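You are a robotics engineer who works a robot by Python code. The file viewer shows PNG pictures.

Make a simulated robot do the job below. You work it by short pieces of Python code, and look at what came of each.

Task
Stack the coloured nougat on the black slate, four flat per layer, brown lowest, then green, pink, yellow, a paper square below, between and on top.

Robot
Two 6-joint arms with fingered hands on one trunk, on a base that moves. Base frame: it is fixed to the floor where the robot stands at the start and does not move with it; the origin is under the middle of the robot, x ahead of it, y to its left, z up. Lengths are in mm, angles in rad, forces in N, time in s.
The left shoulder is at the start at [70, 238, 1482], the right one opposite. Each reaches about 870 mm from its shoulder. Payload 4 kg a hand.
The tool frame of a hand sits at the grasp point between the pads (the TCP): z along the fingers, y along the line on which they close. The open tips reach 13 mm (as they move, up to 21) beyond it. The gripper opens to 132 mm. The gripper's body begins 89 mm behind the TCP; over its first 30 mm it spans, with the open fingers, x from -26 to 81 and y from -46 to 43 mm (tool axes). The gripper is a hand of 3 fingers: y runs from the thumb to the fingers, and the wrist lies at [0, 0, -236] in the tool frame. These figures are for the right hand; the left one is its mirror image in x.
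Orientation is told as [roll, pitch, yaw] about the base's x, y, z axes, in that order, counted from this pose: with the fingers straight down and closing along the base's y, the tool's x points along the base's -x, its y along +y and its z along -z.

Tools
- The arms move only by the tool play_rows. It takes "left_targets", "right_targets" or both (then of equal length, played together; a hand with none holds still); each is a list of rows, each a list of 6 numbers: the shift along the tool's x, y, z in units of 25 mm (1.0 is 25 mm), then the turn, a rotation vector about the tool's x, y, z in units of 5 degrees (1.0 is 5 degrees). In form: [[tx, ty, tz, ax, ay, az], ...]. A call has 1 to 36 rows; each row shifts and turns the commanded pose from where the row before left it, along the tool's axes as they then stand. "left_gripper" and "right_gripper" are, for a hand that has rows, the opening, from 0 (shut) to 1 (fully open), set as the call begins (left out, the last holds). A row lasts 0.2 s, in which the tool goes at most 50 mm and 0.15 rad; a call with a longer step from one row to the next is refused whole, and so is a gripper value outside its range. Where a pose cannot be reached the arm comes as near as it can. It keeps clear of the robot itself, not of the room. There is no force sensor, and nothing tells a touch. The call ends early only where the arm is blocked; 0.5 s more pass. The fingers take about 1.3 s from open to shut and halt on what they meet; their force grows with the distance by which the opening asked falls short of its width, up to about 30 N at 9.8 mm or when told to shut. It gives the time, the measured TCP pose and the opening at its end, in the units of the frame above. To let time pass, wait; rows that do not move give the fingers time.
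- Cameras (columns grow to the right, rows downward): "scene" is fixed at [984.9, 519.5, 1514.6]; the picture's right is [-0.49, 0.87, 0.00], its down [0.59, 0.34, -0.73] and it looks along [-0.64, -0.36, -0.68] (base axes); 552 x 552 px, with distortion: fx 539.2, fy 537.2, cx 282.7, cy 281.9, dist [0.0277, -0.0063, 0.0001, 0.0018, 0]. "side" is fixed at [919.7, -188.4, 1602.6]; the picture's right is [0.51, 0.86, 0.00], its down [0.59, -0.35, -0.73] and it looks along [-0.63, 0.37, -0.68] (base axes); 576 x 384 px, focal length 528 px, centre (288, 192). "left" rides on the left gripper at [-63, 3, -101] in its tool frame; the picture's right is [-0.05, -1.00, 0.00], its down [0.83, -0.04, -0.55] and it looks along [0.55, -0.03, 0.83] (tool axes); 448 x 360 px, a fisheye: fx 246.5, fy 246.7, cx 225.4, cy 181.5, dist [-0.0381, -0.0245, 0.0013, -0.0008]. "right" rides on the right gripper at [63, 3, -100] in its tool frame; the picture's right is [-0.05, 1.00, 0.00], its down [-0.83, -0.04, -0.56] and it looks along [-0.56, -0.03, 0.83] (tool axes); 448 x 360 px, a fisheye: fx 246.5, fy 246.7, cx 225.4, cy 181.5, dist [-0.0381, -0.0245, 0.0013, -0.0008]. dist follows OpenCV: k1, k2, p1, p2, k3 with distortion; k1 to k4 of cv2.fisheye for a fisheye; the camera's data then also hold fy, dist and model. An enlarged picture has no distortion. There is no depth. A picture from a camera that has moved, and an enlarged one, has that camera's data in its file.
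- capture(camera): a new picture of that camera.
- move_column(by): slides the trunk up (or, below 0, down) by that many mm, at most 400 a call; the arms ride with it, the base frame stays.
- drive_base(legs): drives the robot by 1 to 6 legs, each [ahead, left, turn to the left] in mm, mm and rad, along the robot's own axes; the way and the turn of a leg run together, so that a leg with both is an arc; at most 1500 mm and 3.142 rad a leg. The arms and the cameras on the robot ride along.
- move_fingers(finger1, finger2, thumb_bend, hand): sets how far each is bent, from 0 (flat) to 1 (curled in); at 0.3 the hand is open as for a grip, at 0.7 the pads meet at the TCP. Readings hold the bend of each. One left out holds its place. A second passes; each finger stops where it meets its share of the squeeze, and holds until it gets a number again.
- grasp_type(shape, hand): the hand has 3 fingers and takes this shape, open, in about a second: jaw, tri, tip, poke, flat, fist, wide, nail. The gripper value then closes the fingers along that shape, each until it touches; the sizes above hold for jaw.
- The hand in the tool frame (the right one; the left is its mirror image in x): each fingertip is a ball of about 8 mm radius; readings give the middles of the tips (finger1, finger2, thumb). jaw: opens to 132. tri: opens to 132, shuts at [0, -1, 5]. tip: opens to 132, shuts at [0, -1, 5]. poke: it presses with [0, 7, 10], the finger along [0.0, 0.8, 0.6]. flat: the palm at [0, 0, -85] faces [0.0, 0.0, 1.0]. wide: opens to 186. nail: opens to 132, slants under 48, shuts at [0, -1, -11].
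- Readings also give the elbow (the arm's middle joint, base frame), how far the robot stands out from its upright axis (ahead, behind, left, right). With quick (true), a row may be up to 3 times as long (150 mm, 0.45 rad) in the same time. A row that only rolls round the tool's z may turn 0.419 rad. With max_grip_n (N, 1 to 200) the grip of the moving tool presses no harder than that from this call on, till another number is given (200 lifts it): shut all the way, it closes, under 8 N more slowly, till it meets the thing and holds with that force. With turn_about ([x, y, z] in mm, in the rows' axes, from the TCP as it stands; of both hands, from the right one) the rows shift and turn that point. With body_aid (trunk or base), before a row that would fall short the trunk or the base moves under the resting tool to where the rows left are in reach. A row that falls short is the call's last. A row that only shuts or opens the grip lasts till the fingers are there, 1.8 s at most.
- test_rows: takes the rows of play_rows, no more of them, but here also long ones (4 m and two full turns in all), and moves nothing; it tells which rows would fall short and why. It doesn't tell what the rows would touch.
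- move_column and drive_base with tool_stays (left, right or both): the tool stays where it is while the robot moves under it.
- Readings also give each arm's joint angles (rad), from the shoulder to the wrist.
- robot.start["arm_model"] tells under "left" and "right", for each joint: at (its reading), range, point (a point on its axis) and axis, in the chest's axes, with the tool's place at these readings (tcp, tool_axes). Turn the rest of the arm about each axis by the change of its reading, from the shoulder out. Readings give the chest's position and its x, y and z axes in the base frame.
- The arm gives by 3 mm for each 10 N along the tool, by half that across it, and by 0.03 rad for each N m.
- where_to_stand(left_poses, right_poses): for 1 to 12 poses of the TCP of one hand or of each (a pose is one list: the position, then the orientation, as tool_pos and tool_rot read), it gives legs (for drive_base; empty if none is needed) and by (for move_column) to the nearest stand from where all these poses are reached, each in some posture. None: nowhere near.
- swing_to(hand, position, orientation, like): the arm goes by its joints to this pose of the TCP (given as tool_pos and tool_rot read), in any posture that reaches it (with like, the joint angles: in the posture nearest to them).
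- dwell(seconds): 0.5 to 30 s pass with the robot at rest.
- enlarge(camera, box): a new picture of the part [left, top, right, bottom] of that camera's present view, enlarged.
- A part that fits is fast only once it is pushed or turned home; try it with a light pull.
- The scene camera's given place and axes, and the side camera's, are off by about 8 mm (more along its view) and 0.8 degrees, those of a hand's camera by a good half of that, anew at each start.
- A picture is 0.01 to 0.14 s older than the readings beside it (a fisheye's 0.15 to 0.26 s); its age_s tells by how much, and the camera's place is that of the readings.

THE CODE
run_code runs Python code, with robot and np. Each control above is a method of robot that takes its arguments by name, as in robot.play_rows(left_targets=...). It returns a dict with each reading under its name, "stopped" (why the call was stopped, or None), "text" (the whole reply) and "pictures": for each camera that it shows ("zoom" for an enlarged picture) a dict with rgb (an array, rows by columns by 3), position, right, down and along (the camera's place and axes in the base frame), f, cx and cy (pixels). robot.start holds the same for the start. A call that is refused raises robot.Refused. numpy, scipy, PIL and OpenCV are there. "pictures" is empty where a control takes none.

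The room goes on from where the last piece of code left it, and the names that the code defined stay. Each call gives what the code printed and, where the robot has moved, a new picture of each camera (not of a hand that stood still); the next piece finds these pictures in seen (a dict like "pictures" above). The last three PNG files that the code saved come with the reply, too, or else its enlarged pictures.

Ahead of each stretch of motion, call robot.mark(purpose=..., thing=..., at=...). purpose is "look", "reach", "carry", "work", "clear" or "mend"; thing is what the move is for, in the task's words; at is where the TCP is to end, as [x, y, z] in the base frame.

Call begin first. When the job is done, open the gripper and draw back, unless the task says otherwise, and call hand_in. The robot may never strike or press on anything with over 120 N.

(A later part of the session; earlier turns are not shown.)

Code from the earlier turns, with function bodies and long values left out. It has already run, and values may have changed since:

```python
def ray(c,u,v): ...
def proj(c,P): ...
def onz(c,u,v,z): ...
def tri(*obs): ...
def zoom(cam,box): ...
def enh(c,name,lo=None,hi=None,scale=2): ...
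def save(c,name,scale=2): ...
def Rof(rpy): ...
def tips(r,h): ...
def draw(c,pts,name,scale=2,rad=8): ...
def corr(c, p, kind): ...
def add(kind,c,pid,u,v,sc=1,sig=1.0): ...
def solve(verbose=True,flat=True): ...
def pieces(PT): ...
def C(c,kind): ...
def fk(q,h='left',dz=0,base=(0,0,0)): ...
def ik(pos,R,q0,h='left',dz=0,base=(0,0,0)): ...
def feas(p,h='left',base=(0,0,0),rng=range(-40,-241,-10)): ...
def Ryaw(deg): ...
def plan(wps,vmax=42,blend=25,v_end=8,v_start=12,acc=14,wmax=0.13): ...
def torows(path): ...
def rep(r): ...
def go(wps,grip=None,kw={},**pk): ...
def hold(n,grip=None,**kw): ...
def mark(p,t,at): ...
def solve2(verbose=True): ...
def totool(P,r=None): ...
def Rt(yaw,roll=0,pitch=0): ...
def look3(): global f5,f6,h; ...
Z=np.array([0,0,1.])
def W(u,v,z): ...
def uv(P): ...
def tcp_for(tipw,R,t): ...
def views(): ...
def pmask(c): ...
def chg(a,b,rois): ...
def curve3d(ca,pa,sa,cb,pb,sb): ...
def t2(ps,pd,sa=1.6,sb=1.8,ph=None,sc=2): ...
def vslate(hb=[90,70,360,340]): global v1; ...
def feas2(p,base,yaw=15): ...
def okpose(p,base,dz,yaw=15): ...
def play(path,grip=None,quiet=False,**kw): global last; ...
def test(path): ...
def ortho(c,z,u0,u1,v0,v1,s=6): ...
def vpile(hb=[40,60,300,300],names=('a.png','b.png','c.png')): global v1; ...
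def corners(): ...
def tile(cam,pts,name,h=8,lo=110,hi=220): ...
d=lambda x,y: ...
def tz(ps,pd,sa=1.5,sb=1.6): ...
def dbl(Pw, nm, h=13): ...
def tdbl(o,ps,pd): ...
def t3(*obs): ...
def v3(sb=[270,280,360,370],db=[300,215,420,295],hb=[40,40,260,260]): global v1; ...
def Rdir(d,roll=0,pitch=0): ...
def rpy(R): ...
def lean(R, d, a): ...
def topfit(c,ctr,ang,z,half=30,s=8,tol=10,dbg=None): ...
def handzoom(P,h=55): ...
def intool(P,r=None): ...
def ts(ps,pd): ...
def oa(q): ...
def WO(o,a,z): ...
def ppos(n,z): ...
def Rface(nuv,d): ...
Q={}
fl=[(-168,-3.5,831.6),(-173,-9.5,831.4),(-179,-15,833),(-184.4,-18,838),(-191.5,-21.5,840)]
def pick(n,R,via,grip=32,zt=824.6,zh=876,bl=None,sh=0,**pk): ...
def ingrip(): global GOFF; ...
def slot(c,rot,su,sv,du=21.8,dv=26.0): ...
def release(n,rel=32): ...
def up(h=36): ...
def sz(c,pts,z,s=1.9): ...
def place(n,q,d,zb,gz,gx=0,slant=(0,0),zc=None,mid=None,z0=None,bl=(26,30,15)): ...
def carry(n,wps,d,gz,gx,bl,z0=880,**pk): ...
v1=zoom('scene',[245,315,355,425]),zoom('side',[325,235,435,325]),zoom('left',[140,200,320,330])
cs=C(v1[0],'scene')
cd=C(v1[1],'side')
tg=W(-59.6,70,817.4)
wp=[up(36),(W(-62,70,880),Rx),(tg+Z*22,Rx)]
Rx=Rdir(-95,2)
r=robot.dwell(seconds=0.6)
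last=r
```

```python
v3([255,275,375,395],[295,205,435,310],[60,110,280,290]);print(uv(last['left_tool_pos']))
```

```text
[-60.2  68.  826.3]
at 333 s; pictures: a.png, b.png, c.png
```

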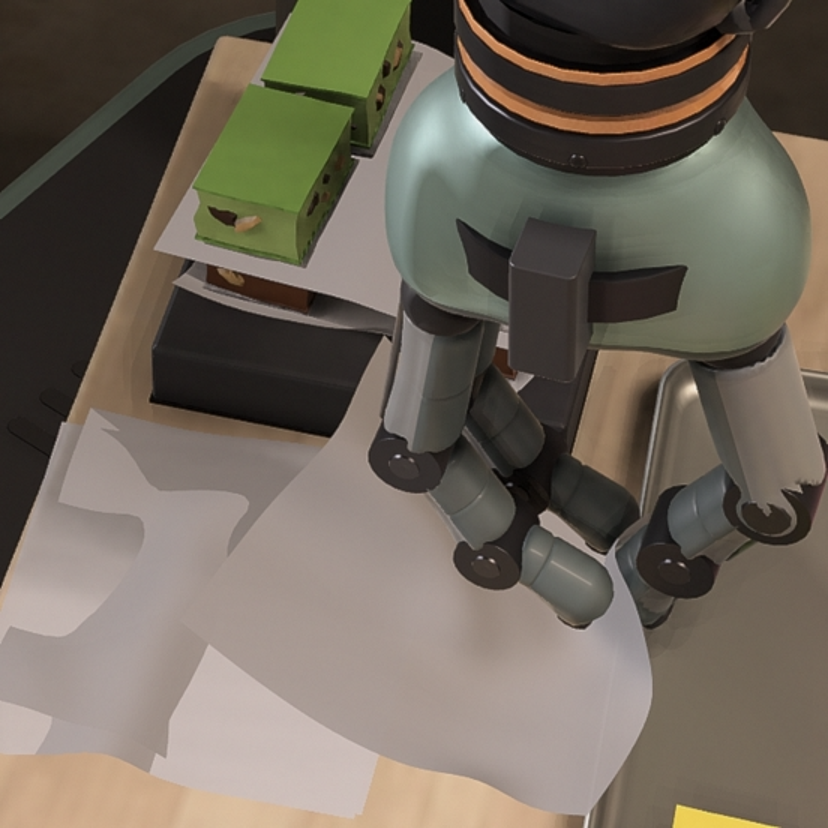

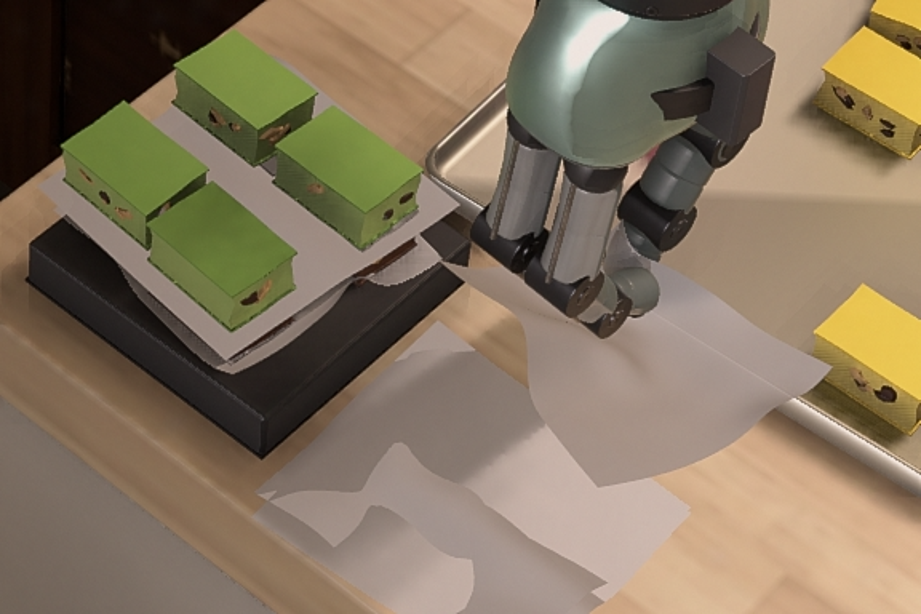

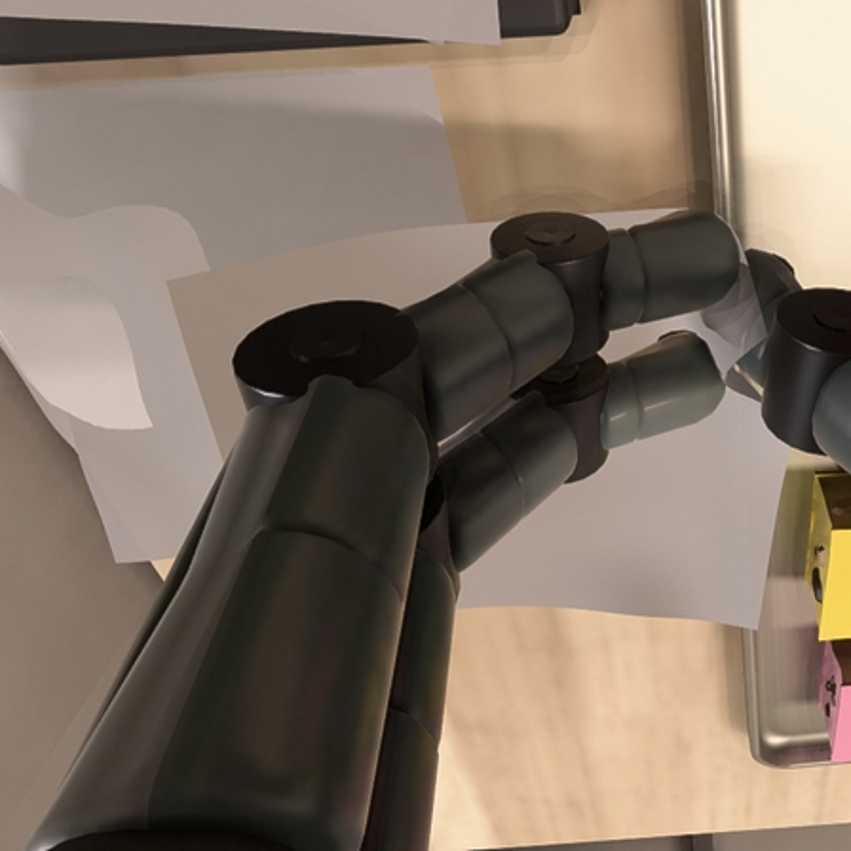

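```python
import inspect
v1=v3([255,275,375,395],[295,205,435,310],[60,110,280,290])
```

```text
at 333 s; pictures: a.png, b.png, c.png
```

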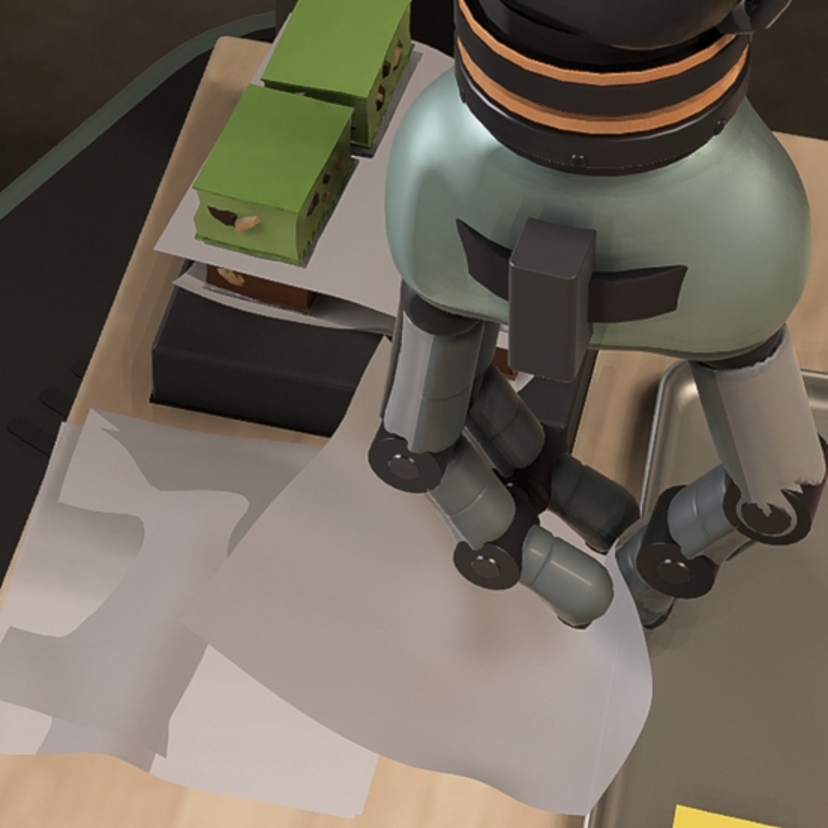

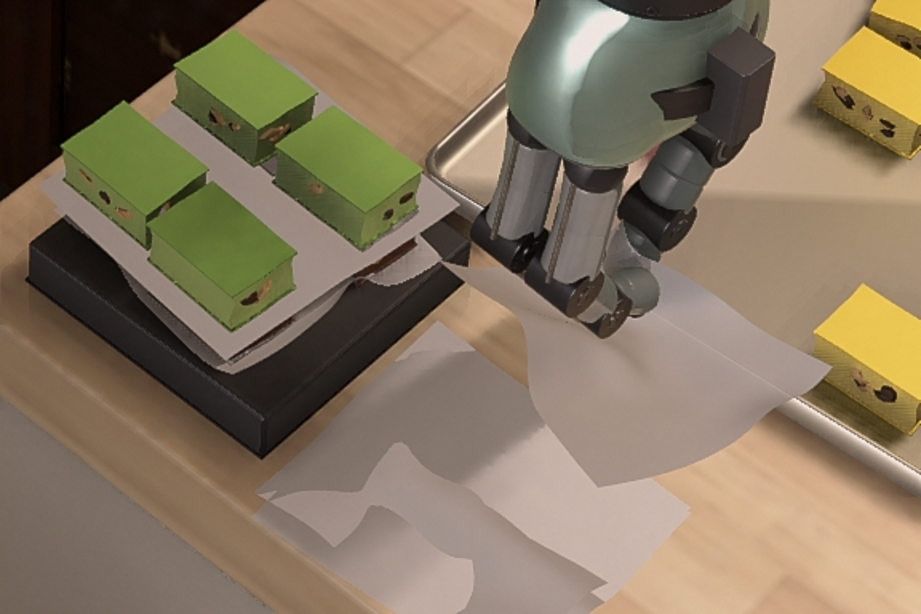

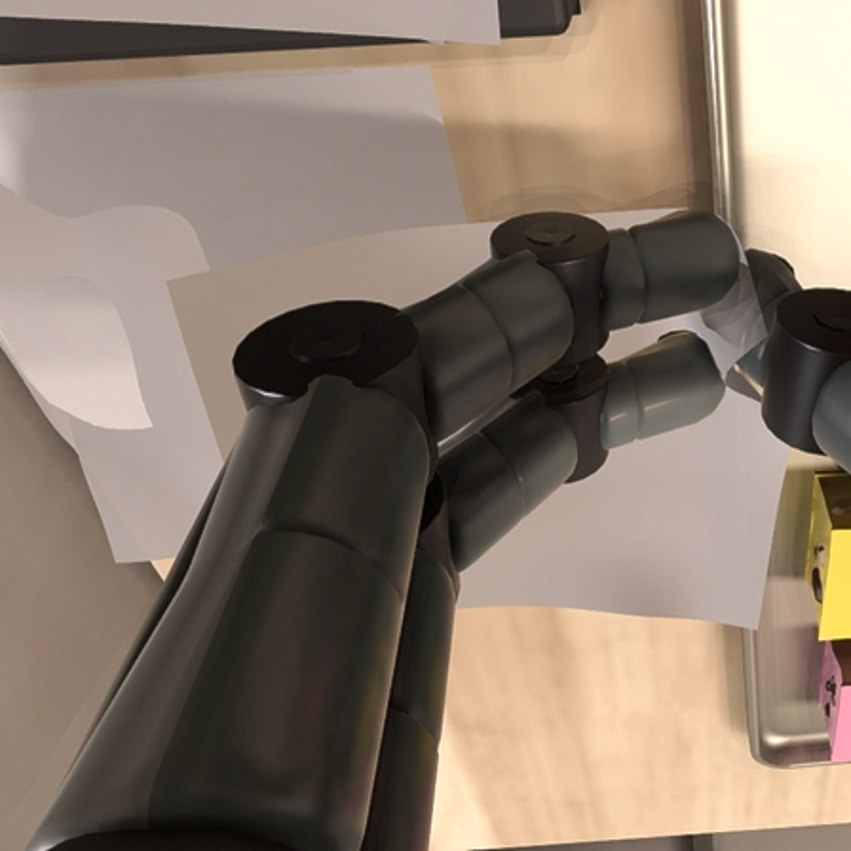

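```python
nr=t2((385,336),(440,261),1.5,1.6,(166,281),1.9)
fr=t2((183,620),(598,487),1.5,1.6)
fl=t2((590,815),(832,368),1.5,1.6,(756,630),1.9)
nl=t2((607,555),None,1.5,1.6,(720,212),1.9)
print(np.linalg.norm(nr-fr),np.linalg.norm(fr-fl),np.linalg.norm(nr-fl))
print(uv(tips(last,'left')),last['left_bend'],last['left_fingertips'])
```

```text
Traceback (most recent call last):
  File "code223", line 1, in <module>
    nr=t2((385,336),(440,261),1.5,1.6,(166,281),1.9)
  File "code41", line 4, in t2
    if ps: ob.append((C(v1[0],'scene'),ps[0]/sa,ps[1]/sa))
                        ~~^^^
TypeError: 'NoneType' object is not subscriptable
at 333 s; pictures: none, as the robot has not moved
```

```python
v1=zoom('scene',[255,275,375,395]),zoom('side',[295,205,435,310]),zoom('left',[60,110,280,290])
nr=t2((385,336),(440,261),1.5,1.6,(166,281),1.9)
fr=t2((183,620),(598,487),1.5,1.6)
fl=t2((590,815),(832,368),1.5,1.6,(756,630),1.9)
nl=t2((607,555),None,1.5,1.6,(720,212),1.9)
print(np.linalg.norm(nr-fr),np.linalg.norm(fr-fl),np.linalg.norm(nr-fl))
print(uv(tips(last,'left')),last['left_bend'],last['left_fingertips'])
```

```text
[-87.   12.1 858. ] [np.float64(0.4), np.float64(0.4), np.float64(0.7)]
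[ -4.3 -14.4 845.3] [np.float64(0.2), np.float64(0.2)]
[ 16.1  81.2 834.1] [np.float64(0.8), np.float64(0.4), np.float64(1.0)]
[-71.3  72.5 815.5] [np.float64(2.3), np.float64(2.3)]
87.7564885917546 98.38238850574133 126.38265996589237
[[-71.5  70.8 828.3]
 [-49.   68.4 828.5]
 [-58.5  81.3 822.3]] [0.76, 0.76, 0.69] [[-11.5, -1.8, -1.9], [11.1, -1.5, -2.1], [0.5, -13.2, 4.5]]
at 333 s; pictures: 958_zoom.png, 959_zoom.png, 960_zoom.png
```

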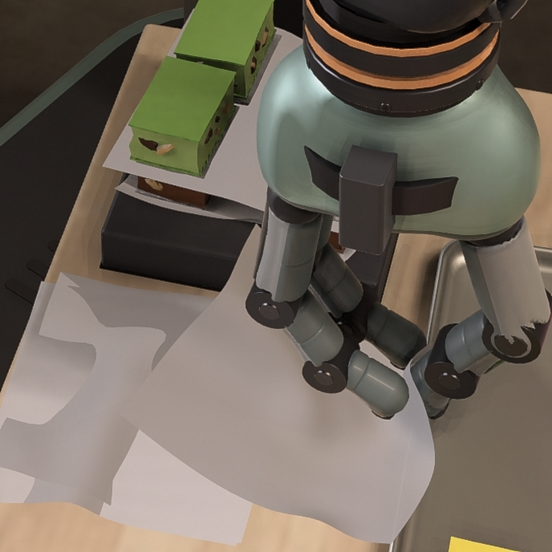

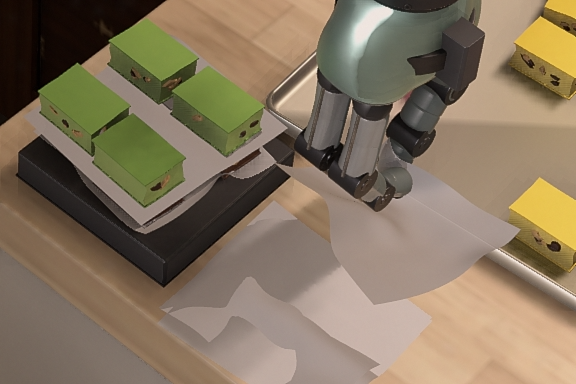

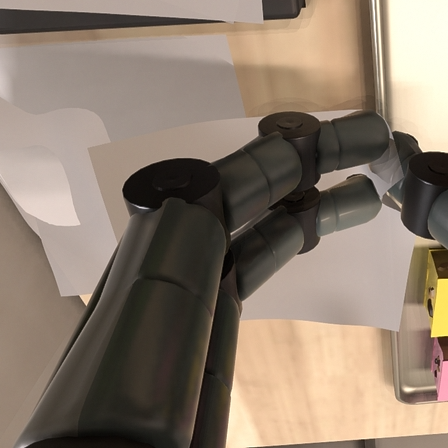

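```python
R=Rdir(-88,12)
tg=W(-184,27,884)
path=plan([(W(-60,66,884),Rdir(-94,6)),(W(-130,44,890),Rdir(-90,11)),(tg,R)],blend=[25,25],vmax=22,v_start=5,v_end=4,acc=7)
t=test(path);print(len(path),t[:200])
assert 'every row' in t
mark('carry','paper square',W(-184,27,870))
last=robot.move_fingers(thumb_bend=.705,hand='left');print(last['left_bend'],last['left_fingertips'])
play(path)
last=robot.dwell(seconds=0.5)
v3([255,235,365,345],[275,180,395,270],[60,90,280,290])
```

```text
11 every row is in reach
left fingertips at the last pose, as now bent (base frame): [[339.0, 238.0, 886.0], [362.0, 245.0, 886.0], [347.0, 253.0, 881.0]]
[0.75, 0.75, 0.69] [[-11.6, -0.9, -2.1], [12.1, -1.1, -1.1], [0.0, -11.8, 5.3]]
t 337.5 stop None pos [352.3, 241.9, 883.8] err [ 0.6  2.5 -0.2] roterr [0.004, 0.001, -0.005] w 1.9 tips [[-11.8, -1.1, -1.0], [12.1, -1.1, -1.1], [0.0, -11.8, 5.3]] bend [0.75, 0.75, 0.69] chest 1398.6
at 338 s; pictures: scene, left, side, a.png, b.png, c.png
```

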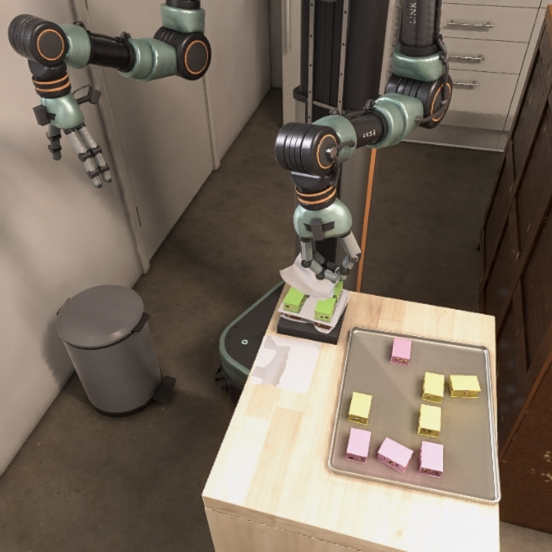

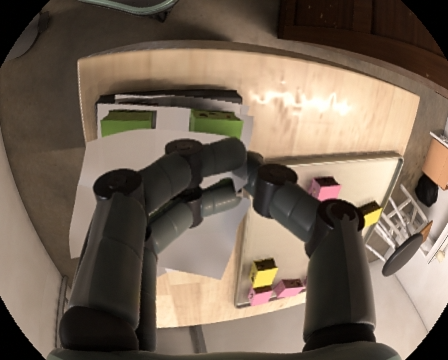

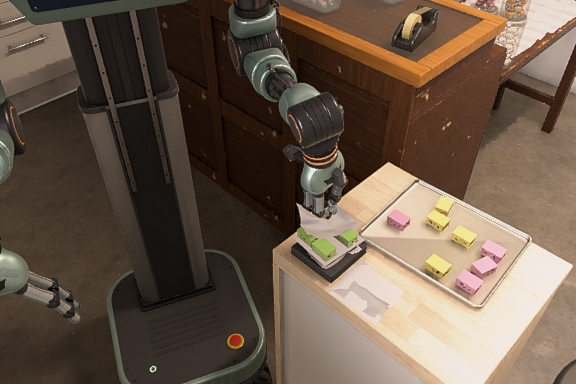

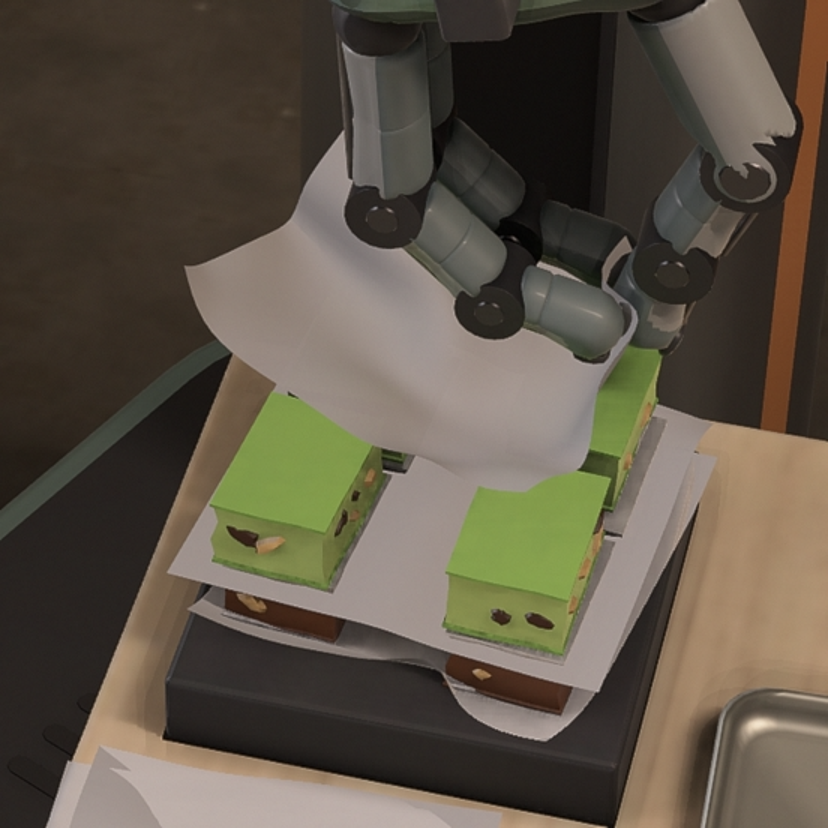

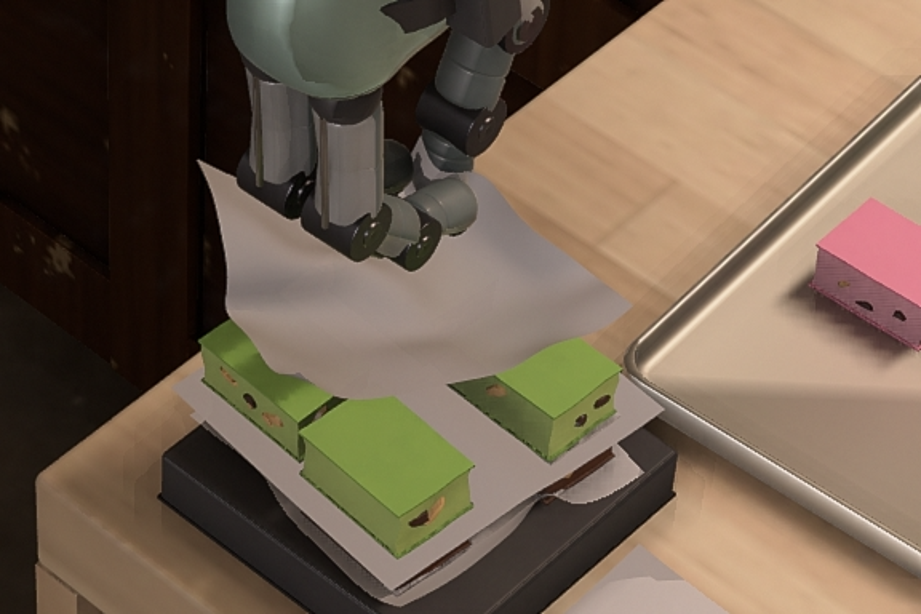

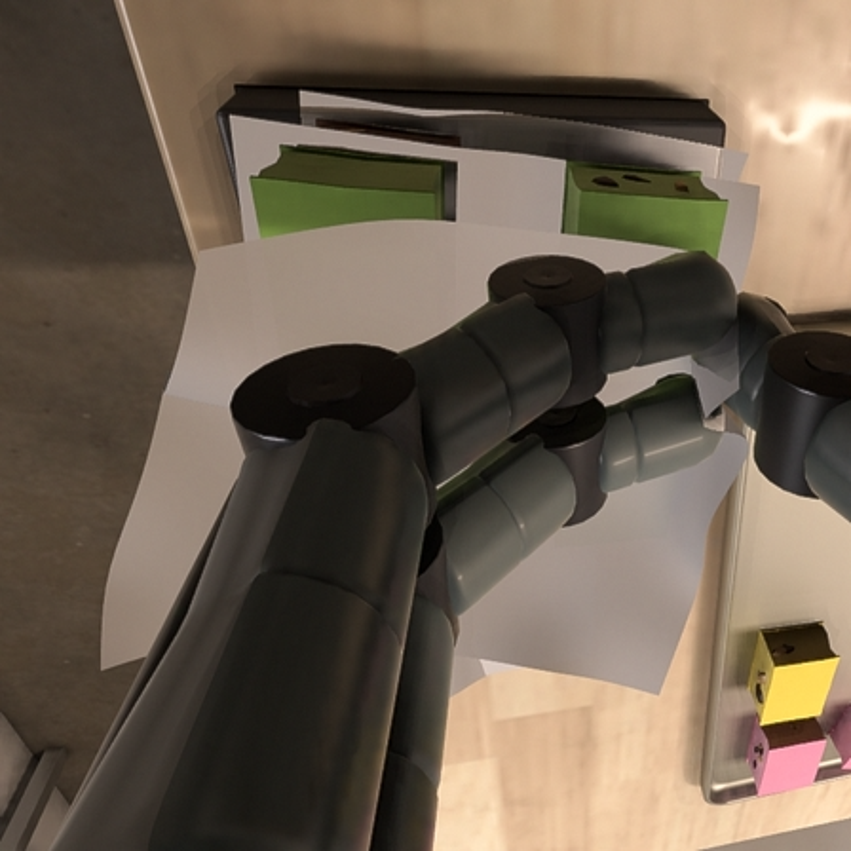

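```python
fr=t2((186,266),None,1.5,1.6,(101,668),1.9)
fl=t2(None,(632,304),1.5,1.6,(660,694),1.9)
nr=t2(None,(198,160),1.5,1.6,(197,252),1.9)
print('proj fr side',proj(C(v1[1],'side'),W(*fr))*1.6,'fl scene',proj(C(v1[0],'scene'),W(*fl))*1.5,'nr scene',proj(C(v1[0],'scene'),W(*nr))*1.5)
print(np.linalg.norm(nr-fr),np.linalg.norm(fr-fl),np.linalg.norm(nr-fl))
T_=uv(tips(last,'left'));print(T_,uv(last['left_tool_pos']))
# green tops
t2((210,504),(397,520));t2((324,527),(475,464));t2((446,572),(555,418));t2((570,597),(621,370))
# X1 corners
t2((168,572),(397,590));t2((598,690),(665,408))
```

```text
[-150.2  -56.4  903.7] [np.float64(0.5), np.float64(0.5)]
[-109.3   29.3  895. ] [np.float64(0.2), np.float64(0.2)]
[-216.8  -25.4  912.9] [np.float64(0.6), np.float64(0.6)]
proj fr side [[301.6 372.1]] fl scene [[526.8 490.3]] nr scene [[395.3  72.5]]
74.03441713227832 95.41271524611066 122.00792582773015
[[-194.9   30.1  885.3]
 [-171.    30.8  885.4]
 [-183.5   42.3  881.4]] [-183.1   29.6  884.1]
[-135.4  -47.8  863.9] [np.float64(6.3), np.float64(6.3)]
[-133.4  -22.5  865.2] [np.float64(6.2), np.float64(6.2)]
[-130.9    4.5  861.6] [np.float64(6.6), np.float64(6.6)]
[-131.8   30.4  859.1] [np.float64(5.9), np.float64(5.9)]
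[-127.9  -54.9  849.8] [np.float64(6.9), np.float64(6.9)]
[-123.    39.3  843.7] [np.float64(6.9), np.float64(6.9)]
at 338 s; pictures: none, as the robot has not moved
```

```python
for a in [((210,504),(397,520)),((324,527),(475,464)),((446,572),(555,418)),((570,597),(621,370)),((168,572),(397,590)),((598,690),(665,408))]: t2(a[0],a[1],1.5,1.6)
R=Rdir(-77,14)
tg=W(-185,24.7,872)
path=plan([(tg,R)],vmax=10,v_start=4,v_end=3,acc=5)
t=test(path);print(len(path),t[:200])
assert 'every row' in t
mark('carry','paper square',tg)
play(path)
last=robot.move_fingers(finger1=.75,finger2=.75,thumb_bend=.68,hand='left');print(last['left_bend'],last['left_fingertips'])
print(uv(tips(last,'left')))
v3([255,245,365,355],[275,190,395,280],[60,90,280,290])
```

```text
[-124.3  -45.2  857.1] [np.float64(0.4), np.float64(0.4)]
[-120.7  -17.9  860.2] [np.float64(0.4), np.float64(0.4)]
[-116.6   11.   858.1] [np.float64(0.1), np.float64(0.1)]
[-116.1   38.6  857.1] [np.float64(0.5), np.float64(0.5)]
[-116.2  -53.   841.4] [np.float64(0.2), np.float64(0.2)]
[-105.8   47.9  841.2] [np.float64(0.0), np.float64(0.0)]
3 every row is in reach
left fingertips at the last pose, as now bent (base frame): [[340.0, 233.0, 873.0], [361.0, 244.0, 874.0], [345.0, 249.0, 869.0]]
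t 338.9 stop None pos [350.1, 238.1, 871.0] err [-1.2  1.2 -1. ] roterr [0.001, 0.004, -0.004] w 1.9 tips [[-11.8, -1.1, -1.0], [12.1, -1.1, -1.1], [0.0, -11.8, 5.3]] bend [0.75, 0.75, 0.69] chest 1398.6
[0.75, 0.75, 0.68] [[-12.2, -1.1, 0.0], [12.1, -1.1, -1.1], [0.1, -12.1, 4.0]]
[[-198.2   24.7  871.5]
 [-174.5   29.9  872.5]
 [-188.8   38.8  870.3]]
at 340 s; pictures: scene, left, side, a.png, b.png, c.png
```

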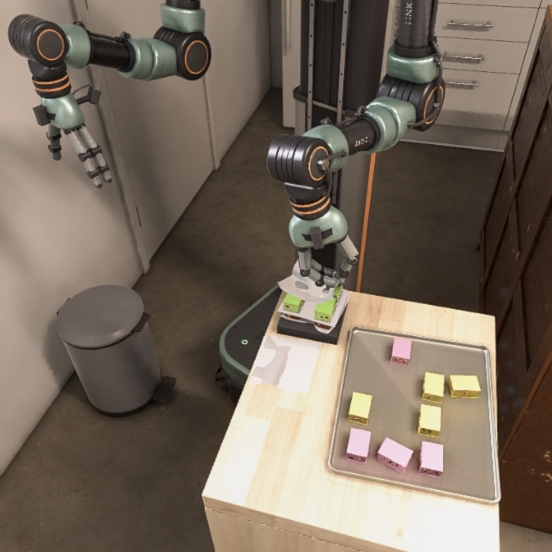

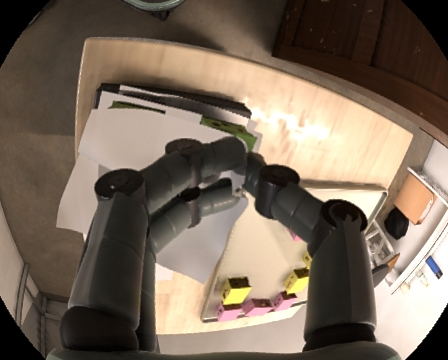

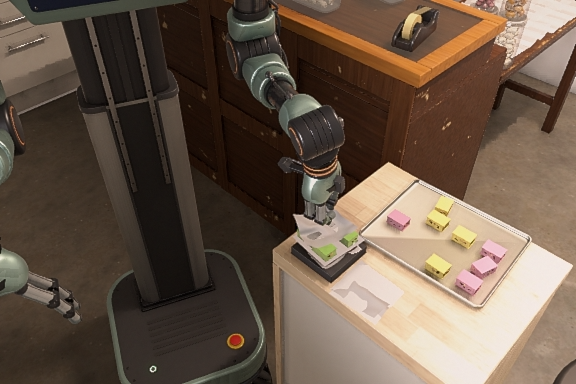

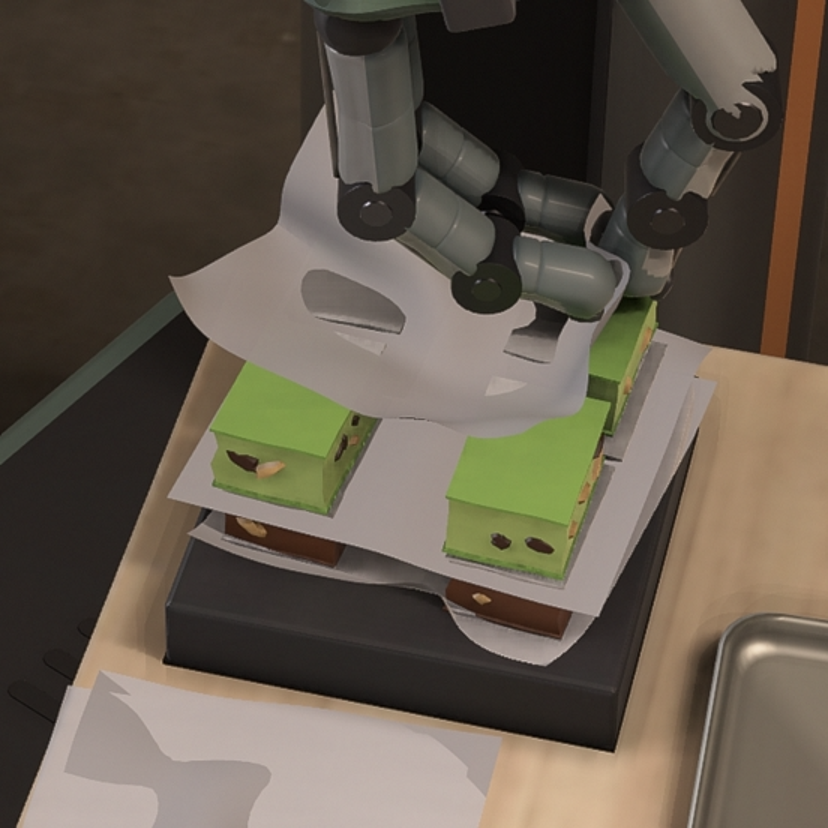

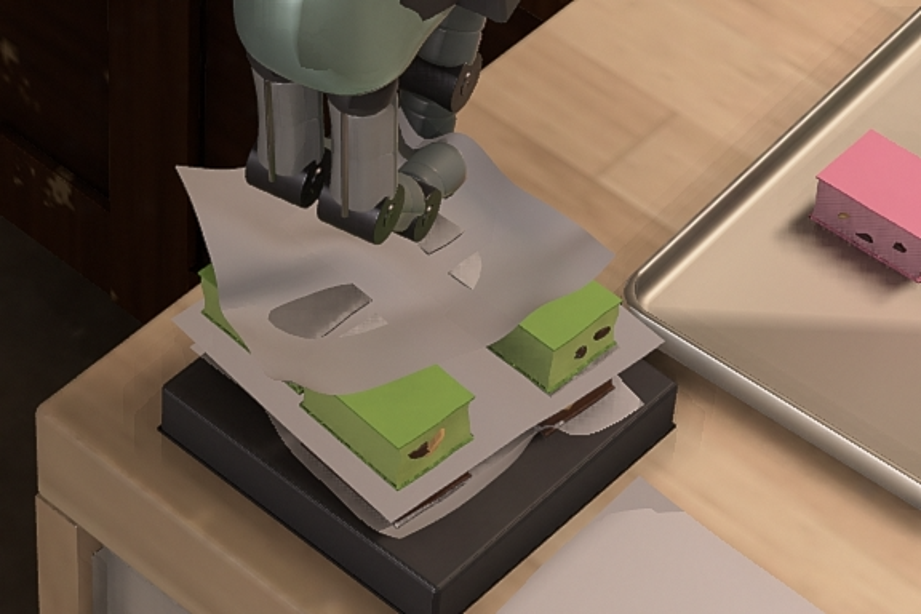

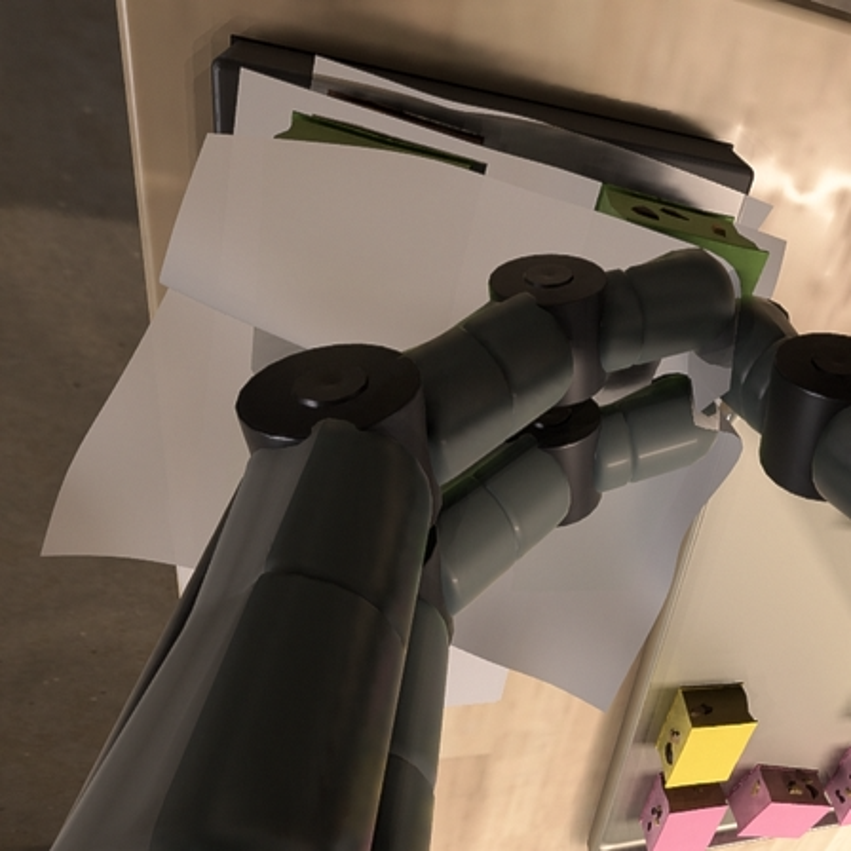

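```python
fr=t2((168,276),None,1.5,1.6,(41,555),1.9)
fl=t2(None,(614,257),1.5,1.6,(608,712),1.9)
nr=t2(None,(176,165),1.5,1.6,(208,133),1.9)
print('patch');t2((403,333),(372,301),1.5,1.6);t2((310,272),(270,318),1.5,1.6);t2((556,362),(462,232),1.5,1.6);t2((490,396),(473,290),1.5,1.6)
z1=zoom('scene',[285,272,345,312]);z2=zoom('side',[300,213,360,253]);save(z1,'a.png',1.7);save(z2,'b.png',1.7)
```

```text
[-148.1  -60.9  879.1] [np.float64(0.2), np.float64(0.2)]
[-112.5   27.3  886. ] [np.float64(0.1), np.float64(0.1)]
[-215.7  -35.   892.4] [np.float64(0.5), np.float64(0.5)]
patch
[-164.6  -10.4  857.9] [np.float64(0.3), np.float64(0.3)]
[-179.1  -35.8  858.7] [np.float64(0.3), np.float64(0.3)]
[-163.1   25.7  859.1] [np.float64(0.0), np.float64(0.0)]
[-148.4   13.1  857.8] [np.float64(1.2), np.float64(1.2)]
at 340 s; pictures: a.png, b.png
```

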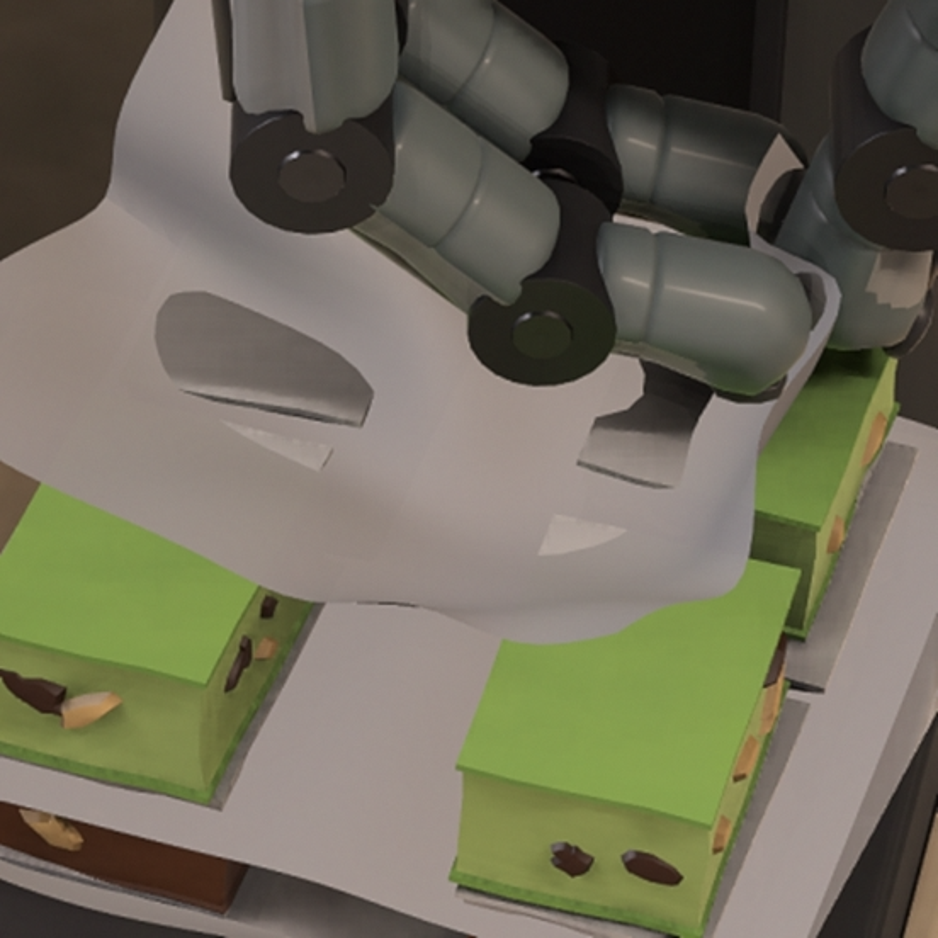

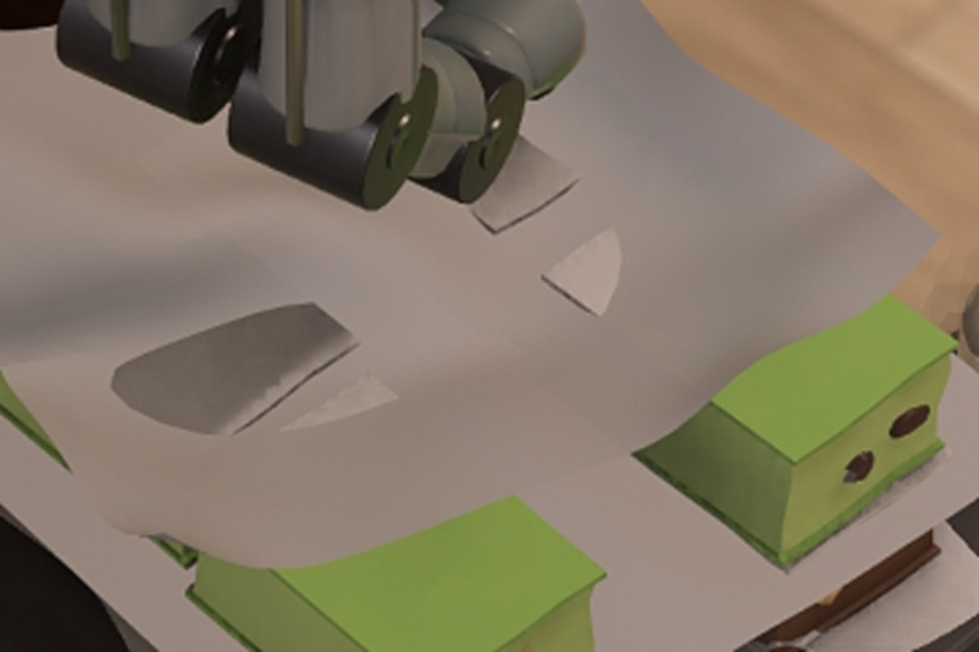

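```python
R=Rdir(-68,12)
tg=W(-184,25,880)
path=plan([(W(-185,24.7,879),Rdir(-76,13)),(tg,R)],blend=[3],vmax=10,v_start=4,v_end=3,acc=5,wmax=0.06)
t=test(path);print(len(path),t[:200])
assert 'every row' in t
mark('carry','paper square',tg)
play(path)
print(uv(tips(last,'left')))
v3([255,245,365,355],[275,190,395,280],[60,90,280,290])
```

```text
5 every row is in reach
left fingertips at the last pose, as now bent (base frame): [[341.0, 232.0, 879.0], [361.0, 246.0, 881.0], [344.0, 248.0, 878.0]]
t 341.2 stop None pos [351.2, 236.9, 879.6] err [-1.  -0.6 -0.4] roterr [0.004, -0.001, -0.005] w 1.9 tips [[-12.2, -1.1, 0.0], [12.1, -1.1, -1.1], [0.1, -12.1, 4.0]] bend [0.75, 0.75, 0.68] chest 1398.7
[[-196.8   21.2  879.8]
 [-174.2   29.9  880.9]
 [-189.7   36.5  878.2]]
at 341 s; pictures: scene, left, side, a.png, b.png, c.png
```

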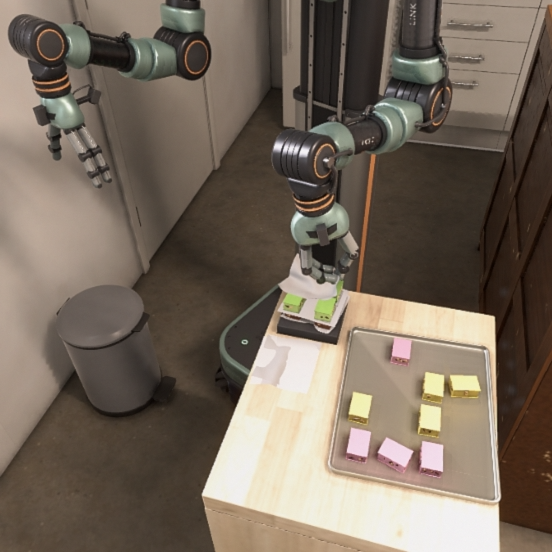

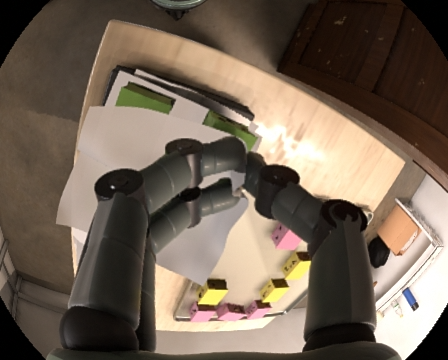

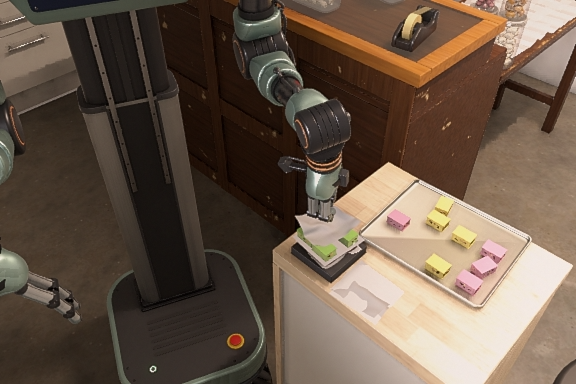

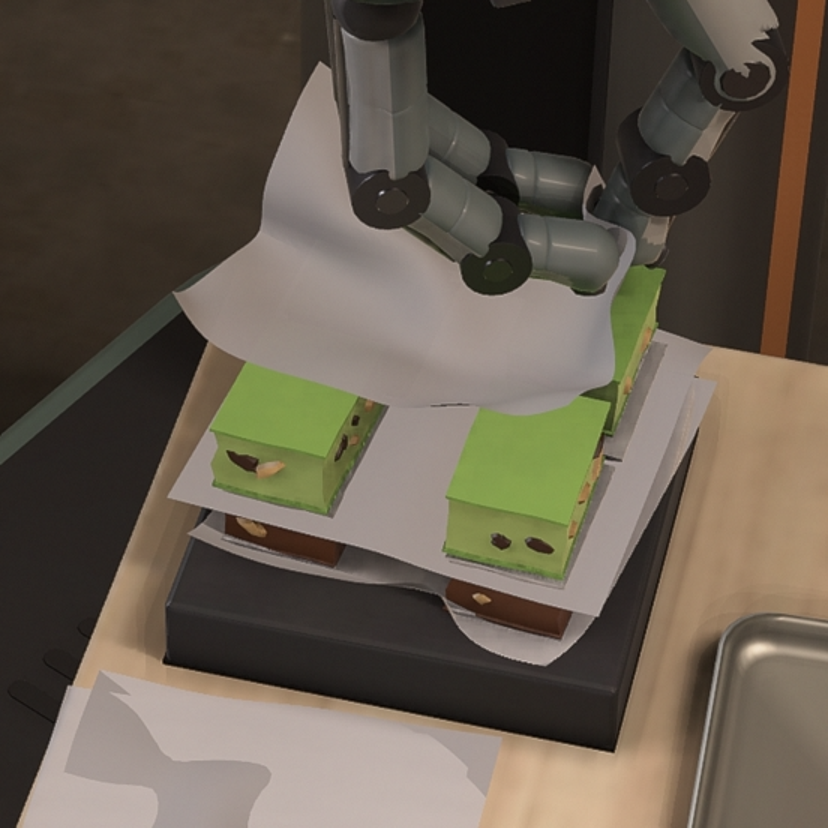

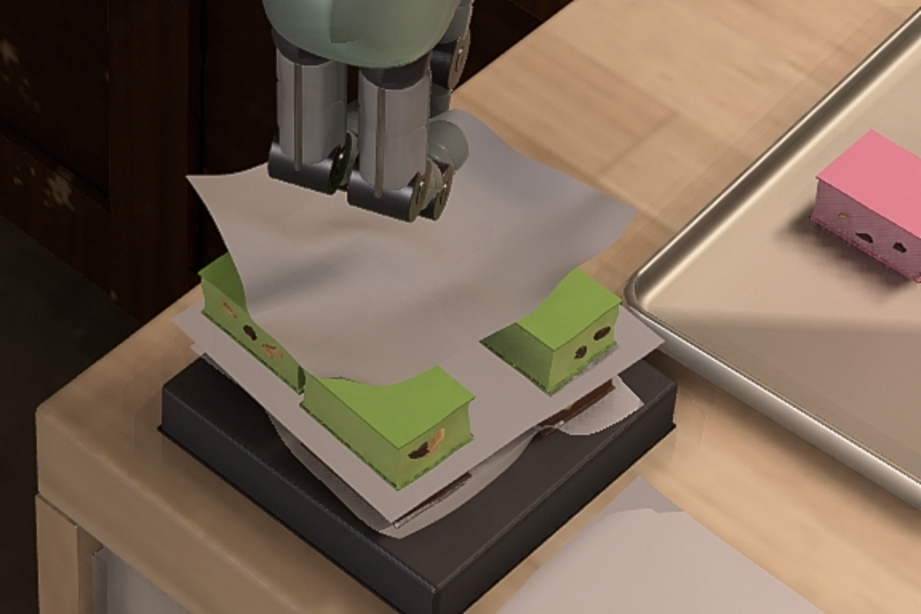

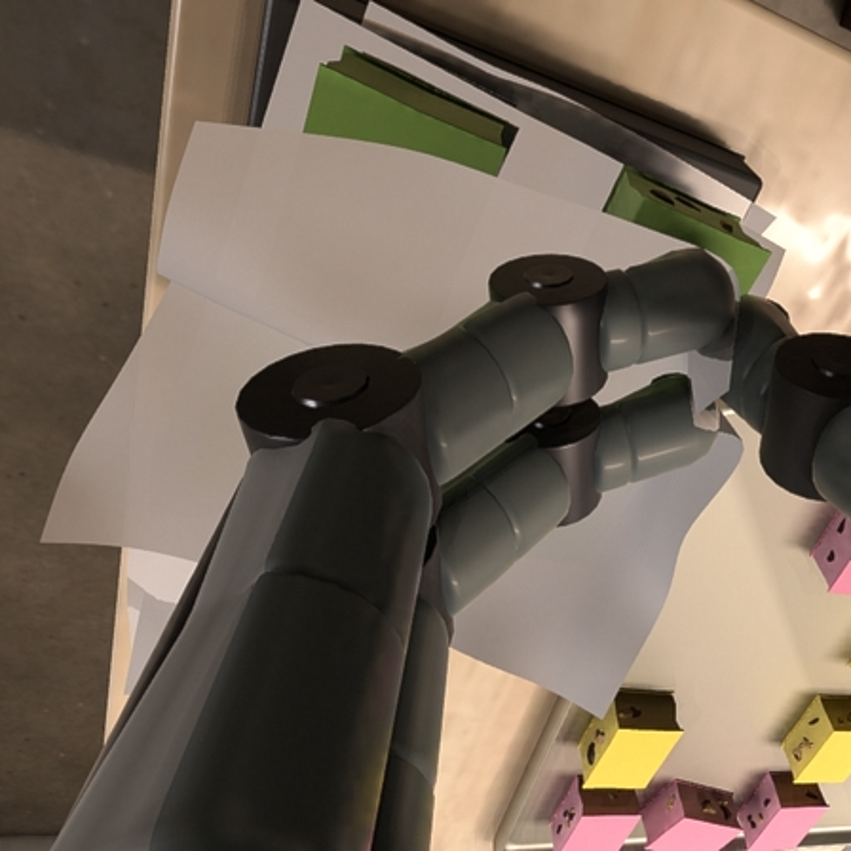

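```python
fr=t2((174,292),None,1.5,1.6,(40,542),1.9)
fl=t2(None,(635,212),1.5,1.6,(603,719),1.9)
nr=t2((321,60),(186,175),1.5,1.6,(196,122),1.9)
p=uv(tips(last,'left'))[:2].mean(0)-[0,0,8]
for q,a in((fl,19.5),(fr,-46),(nr,-105.4)):
    d=q-p;print(np.linalg.norm(d),np.degrees(np.arctan2(d[1],d[0]))-a)
print(p,np.degrees(np.arctan2(*(fr-nr)[1::-1])),np.degrees(np.arctan2(*(fl-fr)[1::-1]))-90,(nr+fl)/2)
```

```text
[-134.6  -55.6  887.8] [np.float64(0.0), np.float64(0.0)]
[-113.6   36.5  896.5] [np.float64(0.6), np.float64(0.6)]
[-206.2  -40.7  899.7] [np.float64(0.4), np.float64(0.8), np.float64(0.6)]
76.63571999252744 -10.85351156862368
97.10000067689327 -11.905567019205868
74.63005336578169 -1.9123835896833015
[-185.5   25.6  872.4] -11.77674814422074 -12.824454114475955 [-159.9   -2.1  898.1]
at 341 s; pictures: none, as the robot has not moved
```

```python
R=Rdir(-62,12)
tg=W(-182.7,27.8,873.5)
path=plan([(W(-183,27.5,879),Rdir(-62.5,12)),(tg,R)],blend=[2],vmax=8,v_start=4,v_end=3,acc=5,wmax=0.06)
t=test(path);print(len(path),t[:200])
assert 'every row' in t
mark('carry','paper square',tg)
play(path)
mark('clear','paper square',tg)
last=robot.move_fingers(finger1=.745,finger2=.745,thumb_bend=.53,hand='left');print(last['left_bend'],last['left_fingertips'])
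last=robot.dwell(seconds=0.5)
print(uv(tips(last,'left')))
v3([255,245,365,355],[275,190,395,280],[60,70,300,290])
```

```text
3 every row is in reach
left fingertips at the last pose, as now bent (base frame): [[343.0, 234.0, 873.0], [361.0, 250.0, 875.0], [344.0, 251.0, 871.0]]
t 342.4 stop None pos [352.2, 241.6, 872.5] err [-0.5  1.1 -1. ] roterr [-0.002, -0.0, -0.004] w 1.9 tips [[-12.2, -1.1, 0.0], [12.1, -1.1, -1.1], [0.1, -12.1, 4.0]] bend [0.75, 0.75, 0.68] chest 1398.6
[0.74, 0.74, 0.58] [[-12.0, 0.5, 0.7], [11.7, 1.2, 0.2], [0.0, -28.6, 5.0]]
[[-193.4   23.   871.8]
 [-172.1   33.3  872.1]
 [-200.4   60.7  876.8]]
at 344 s; pictures: scene, left, side, a.png, b.png, c.png
```

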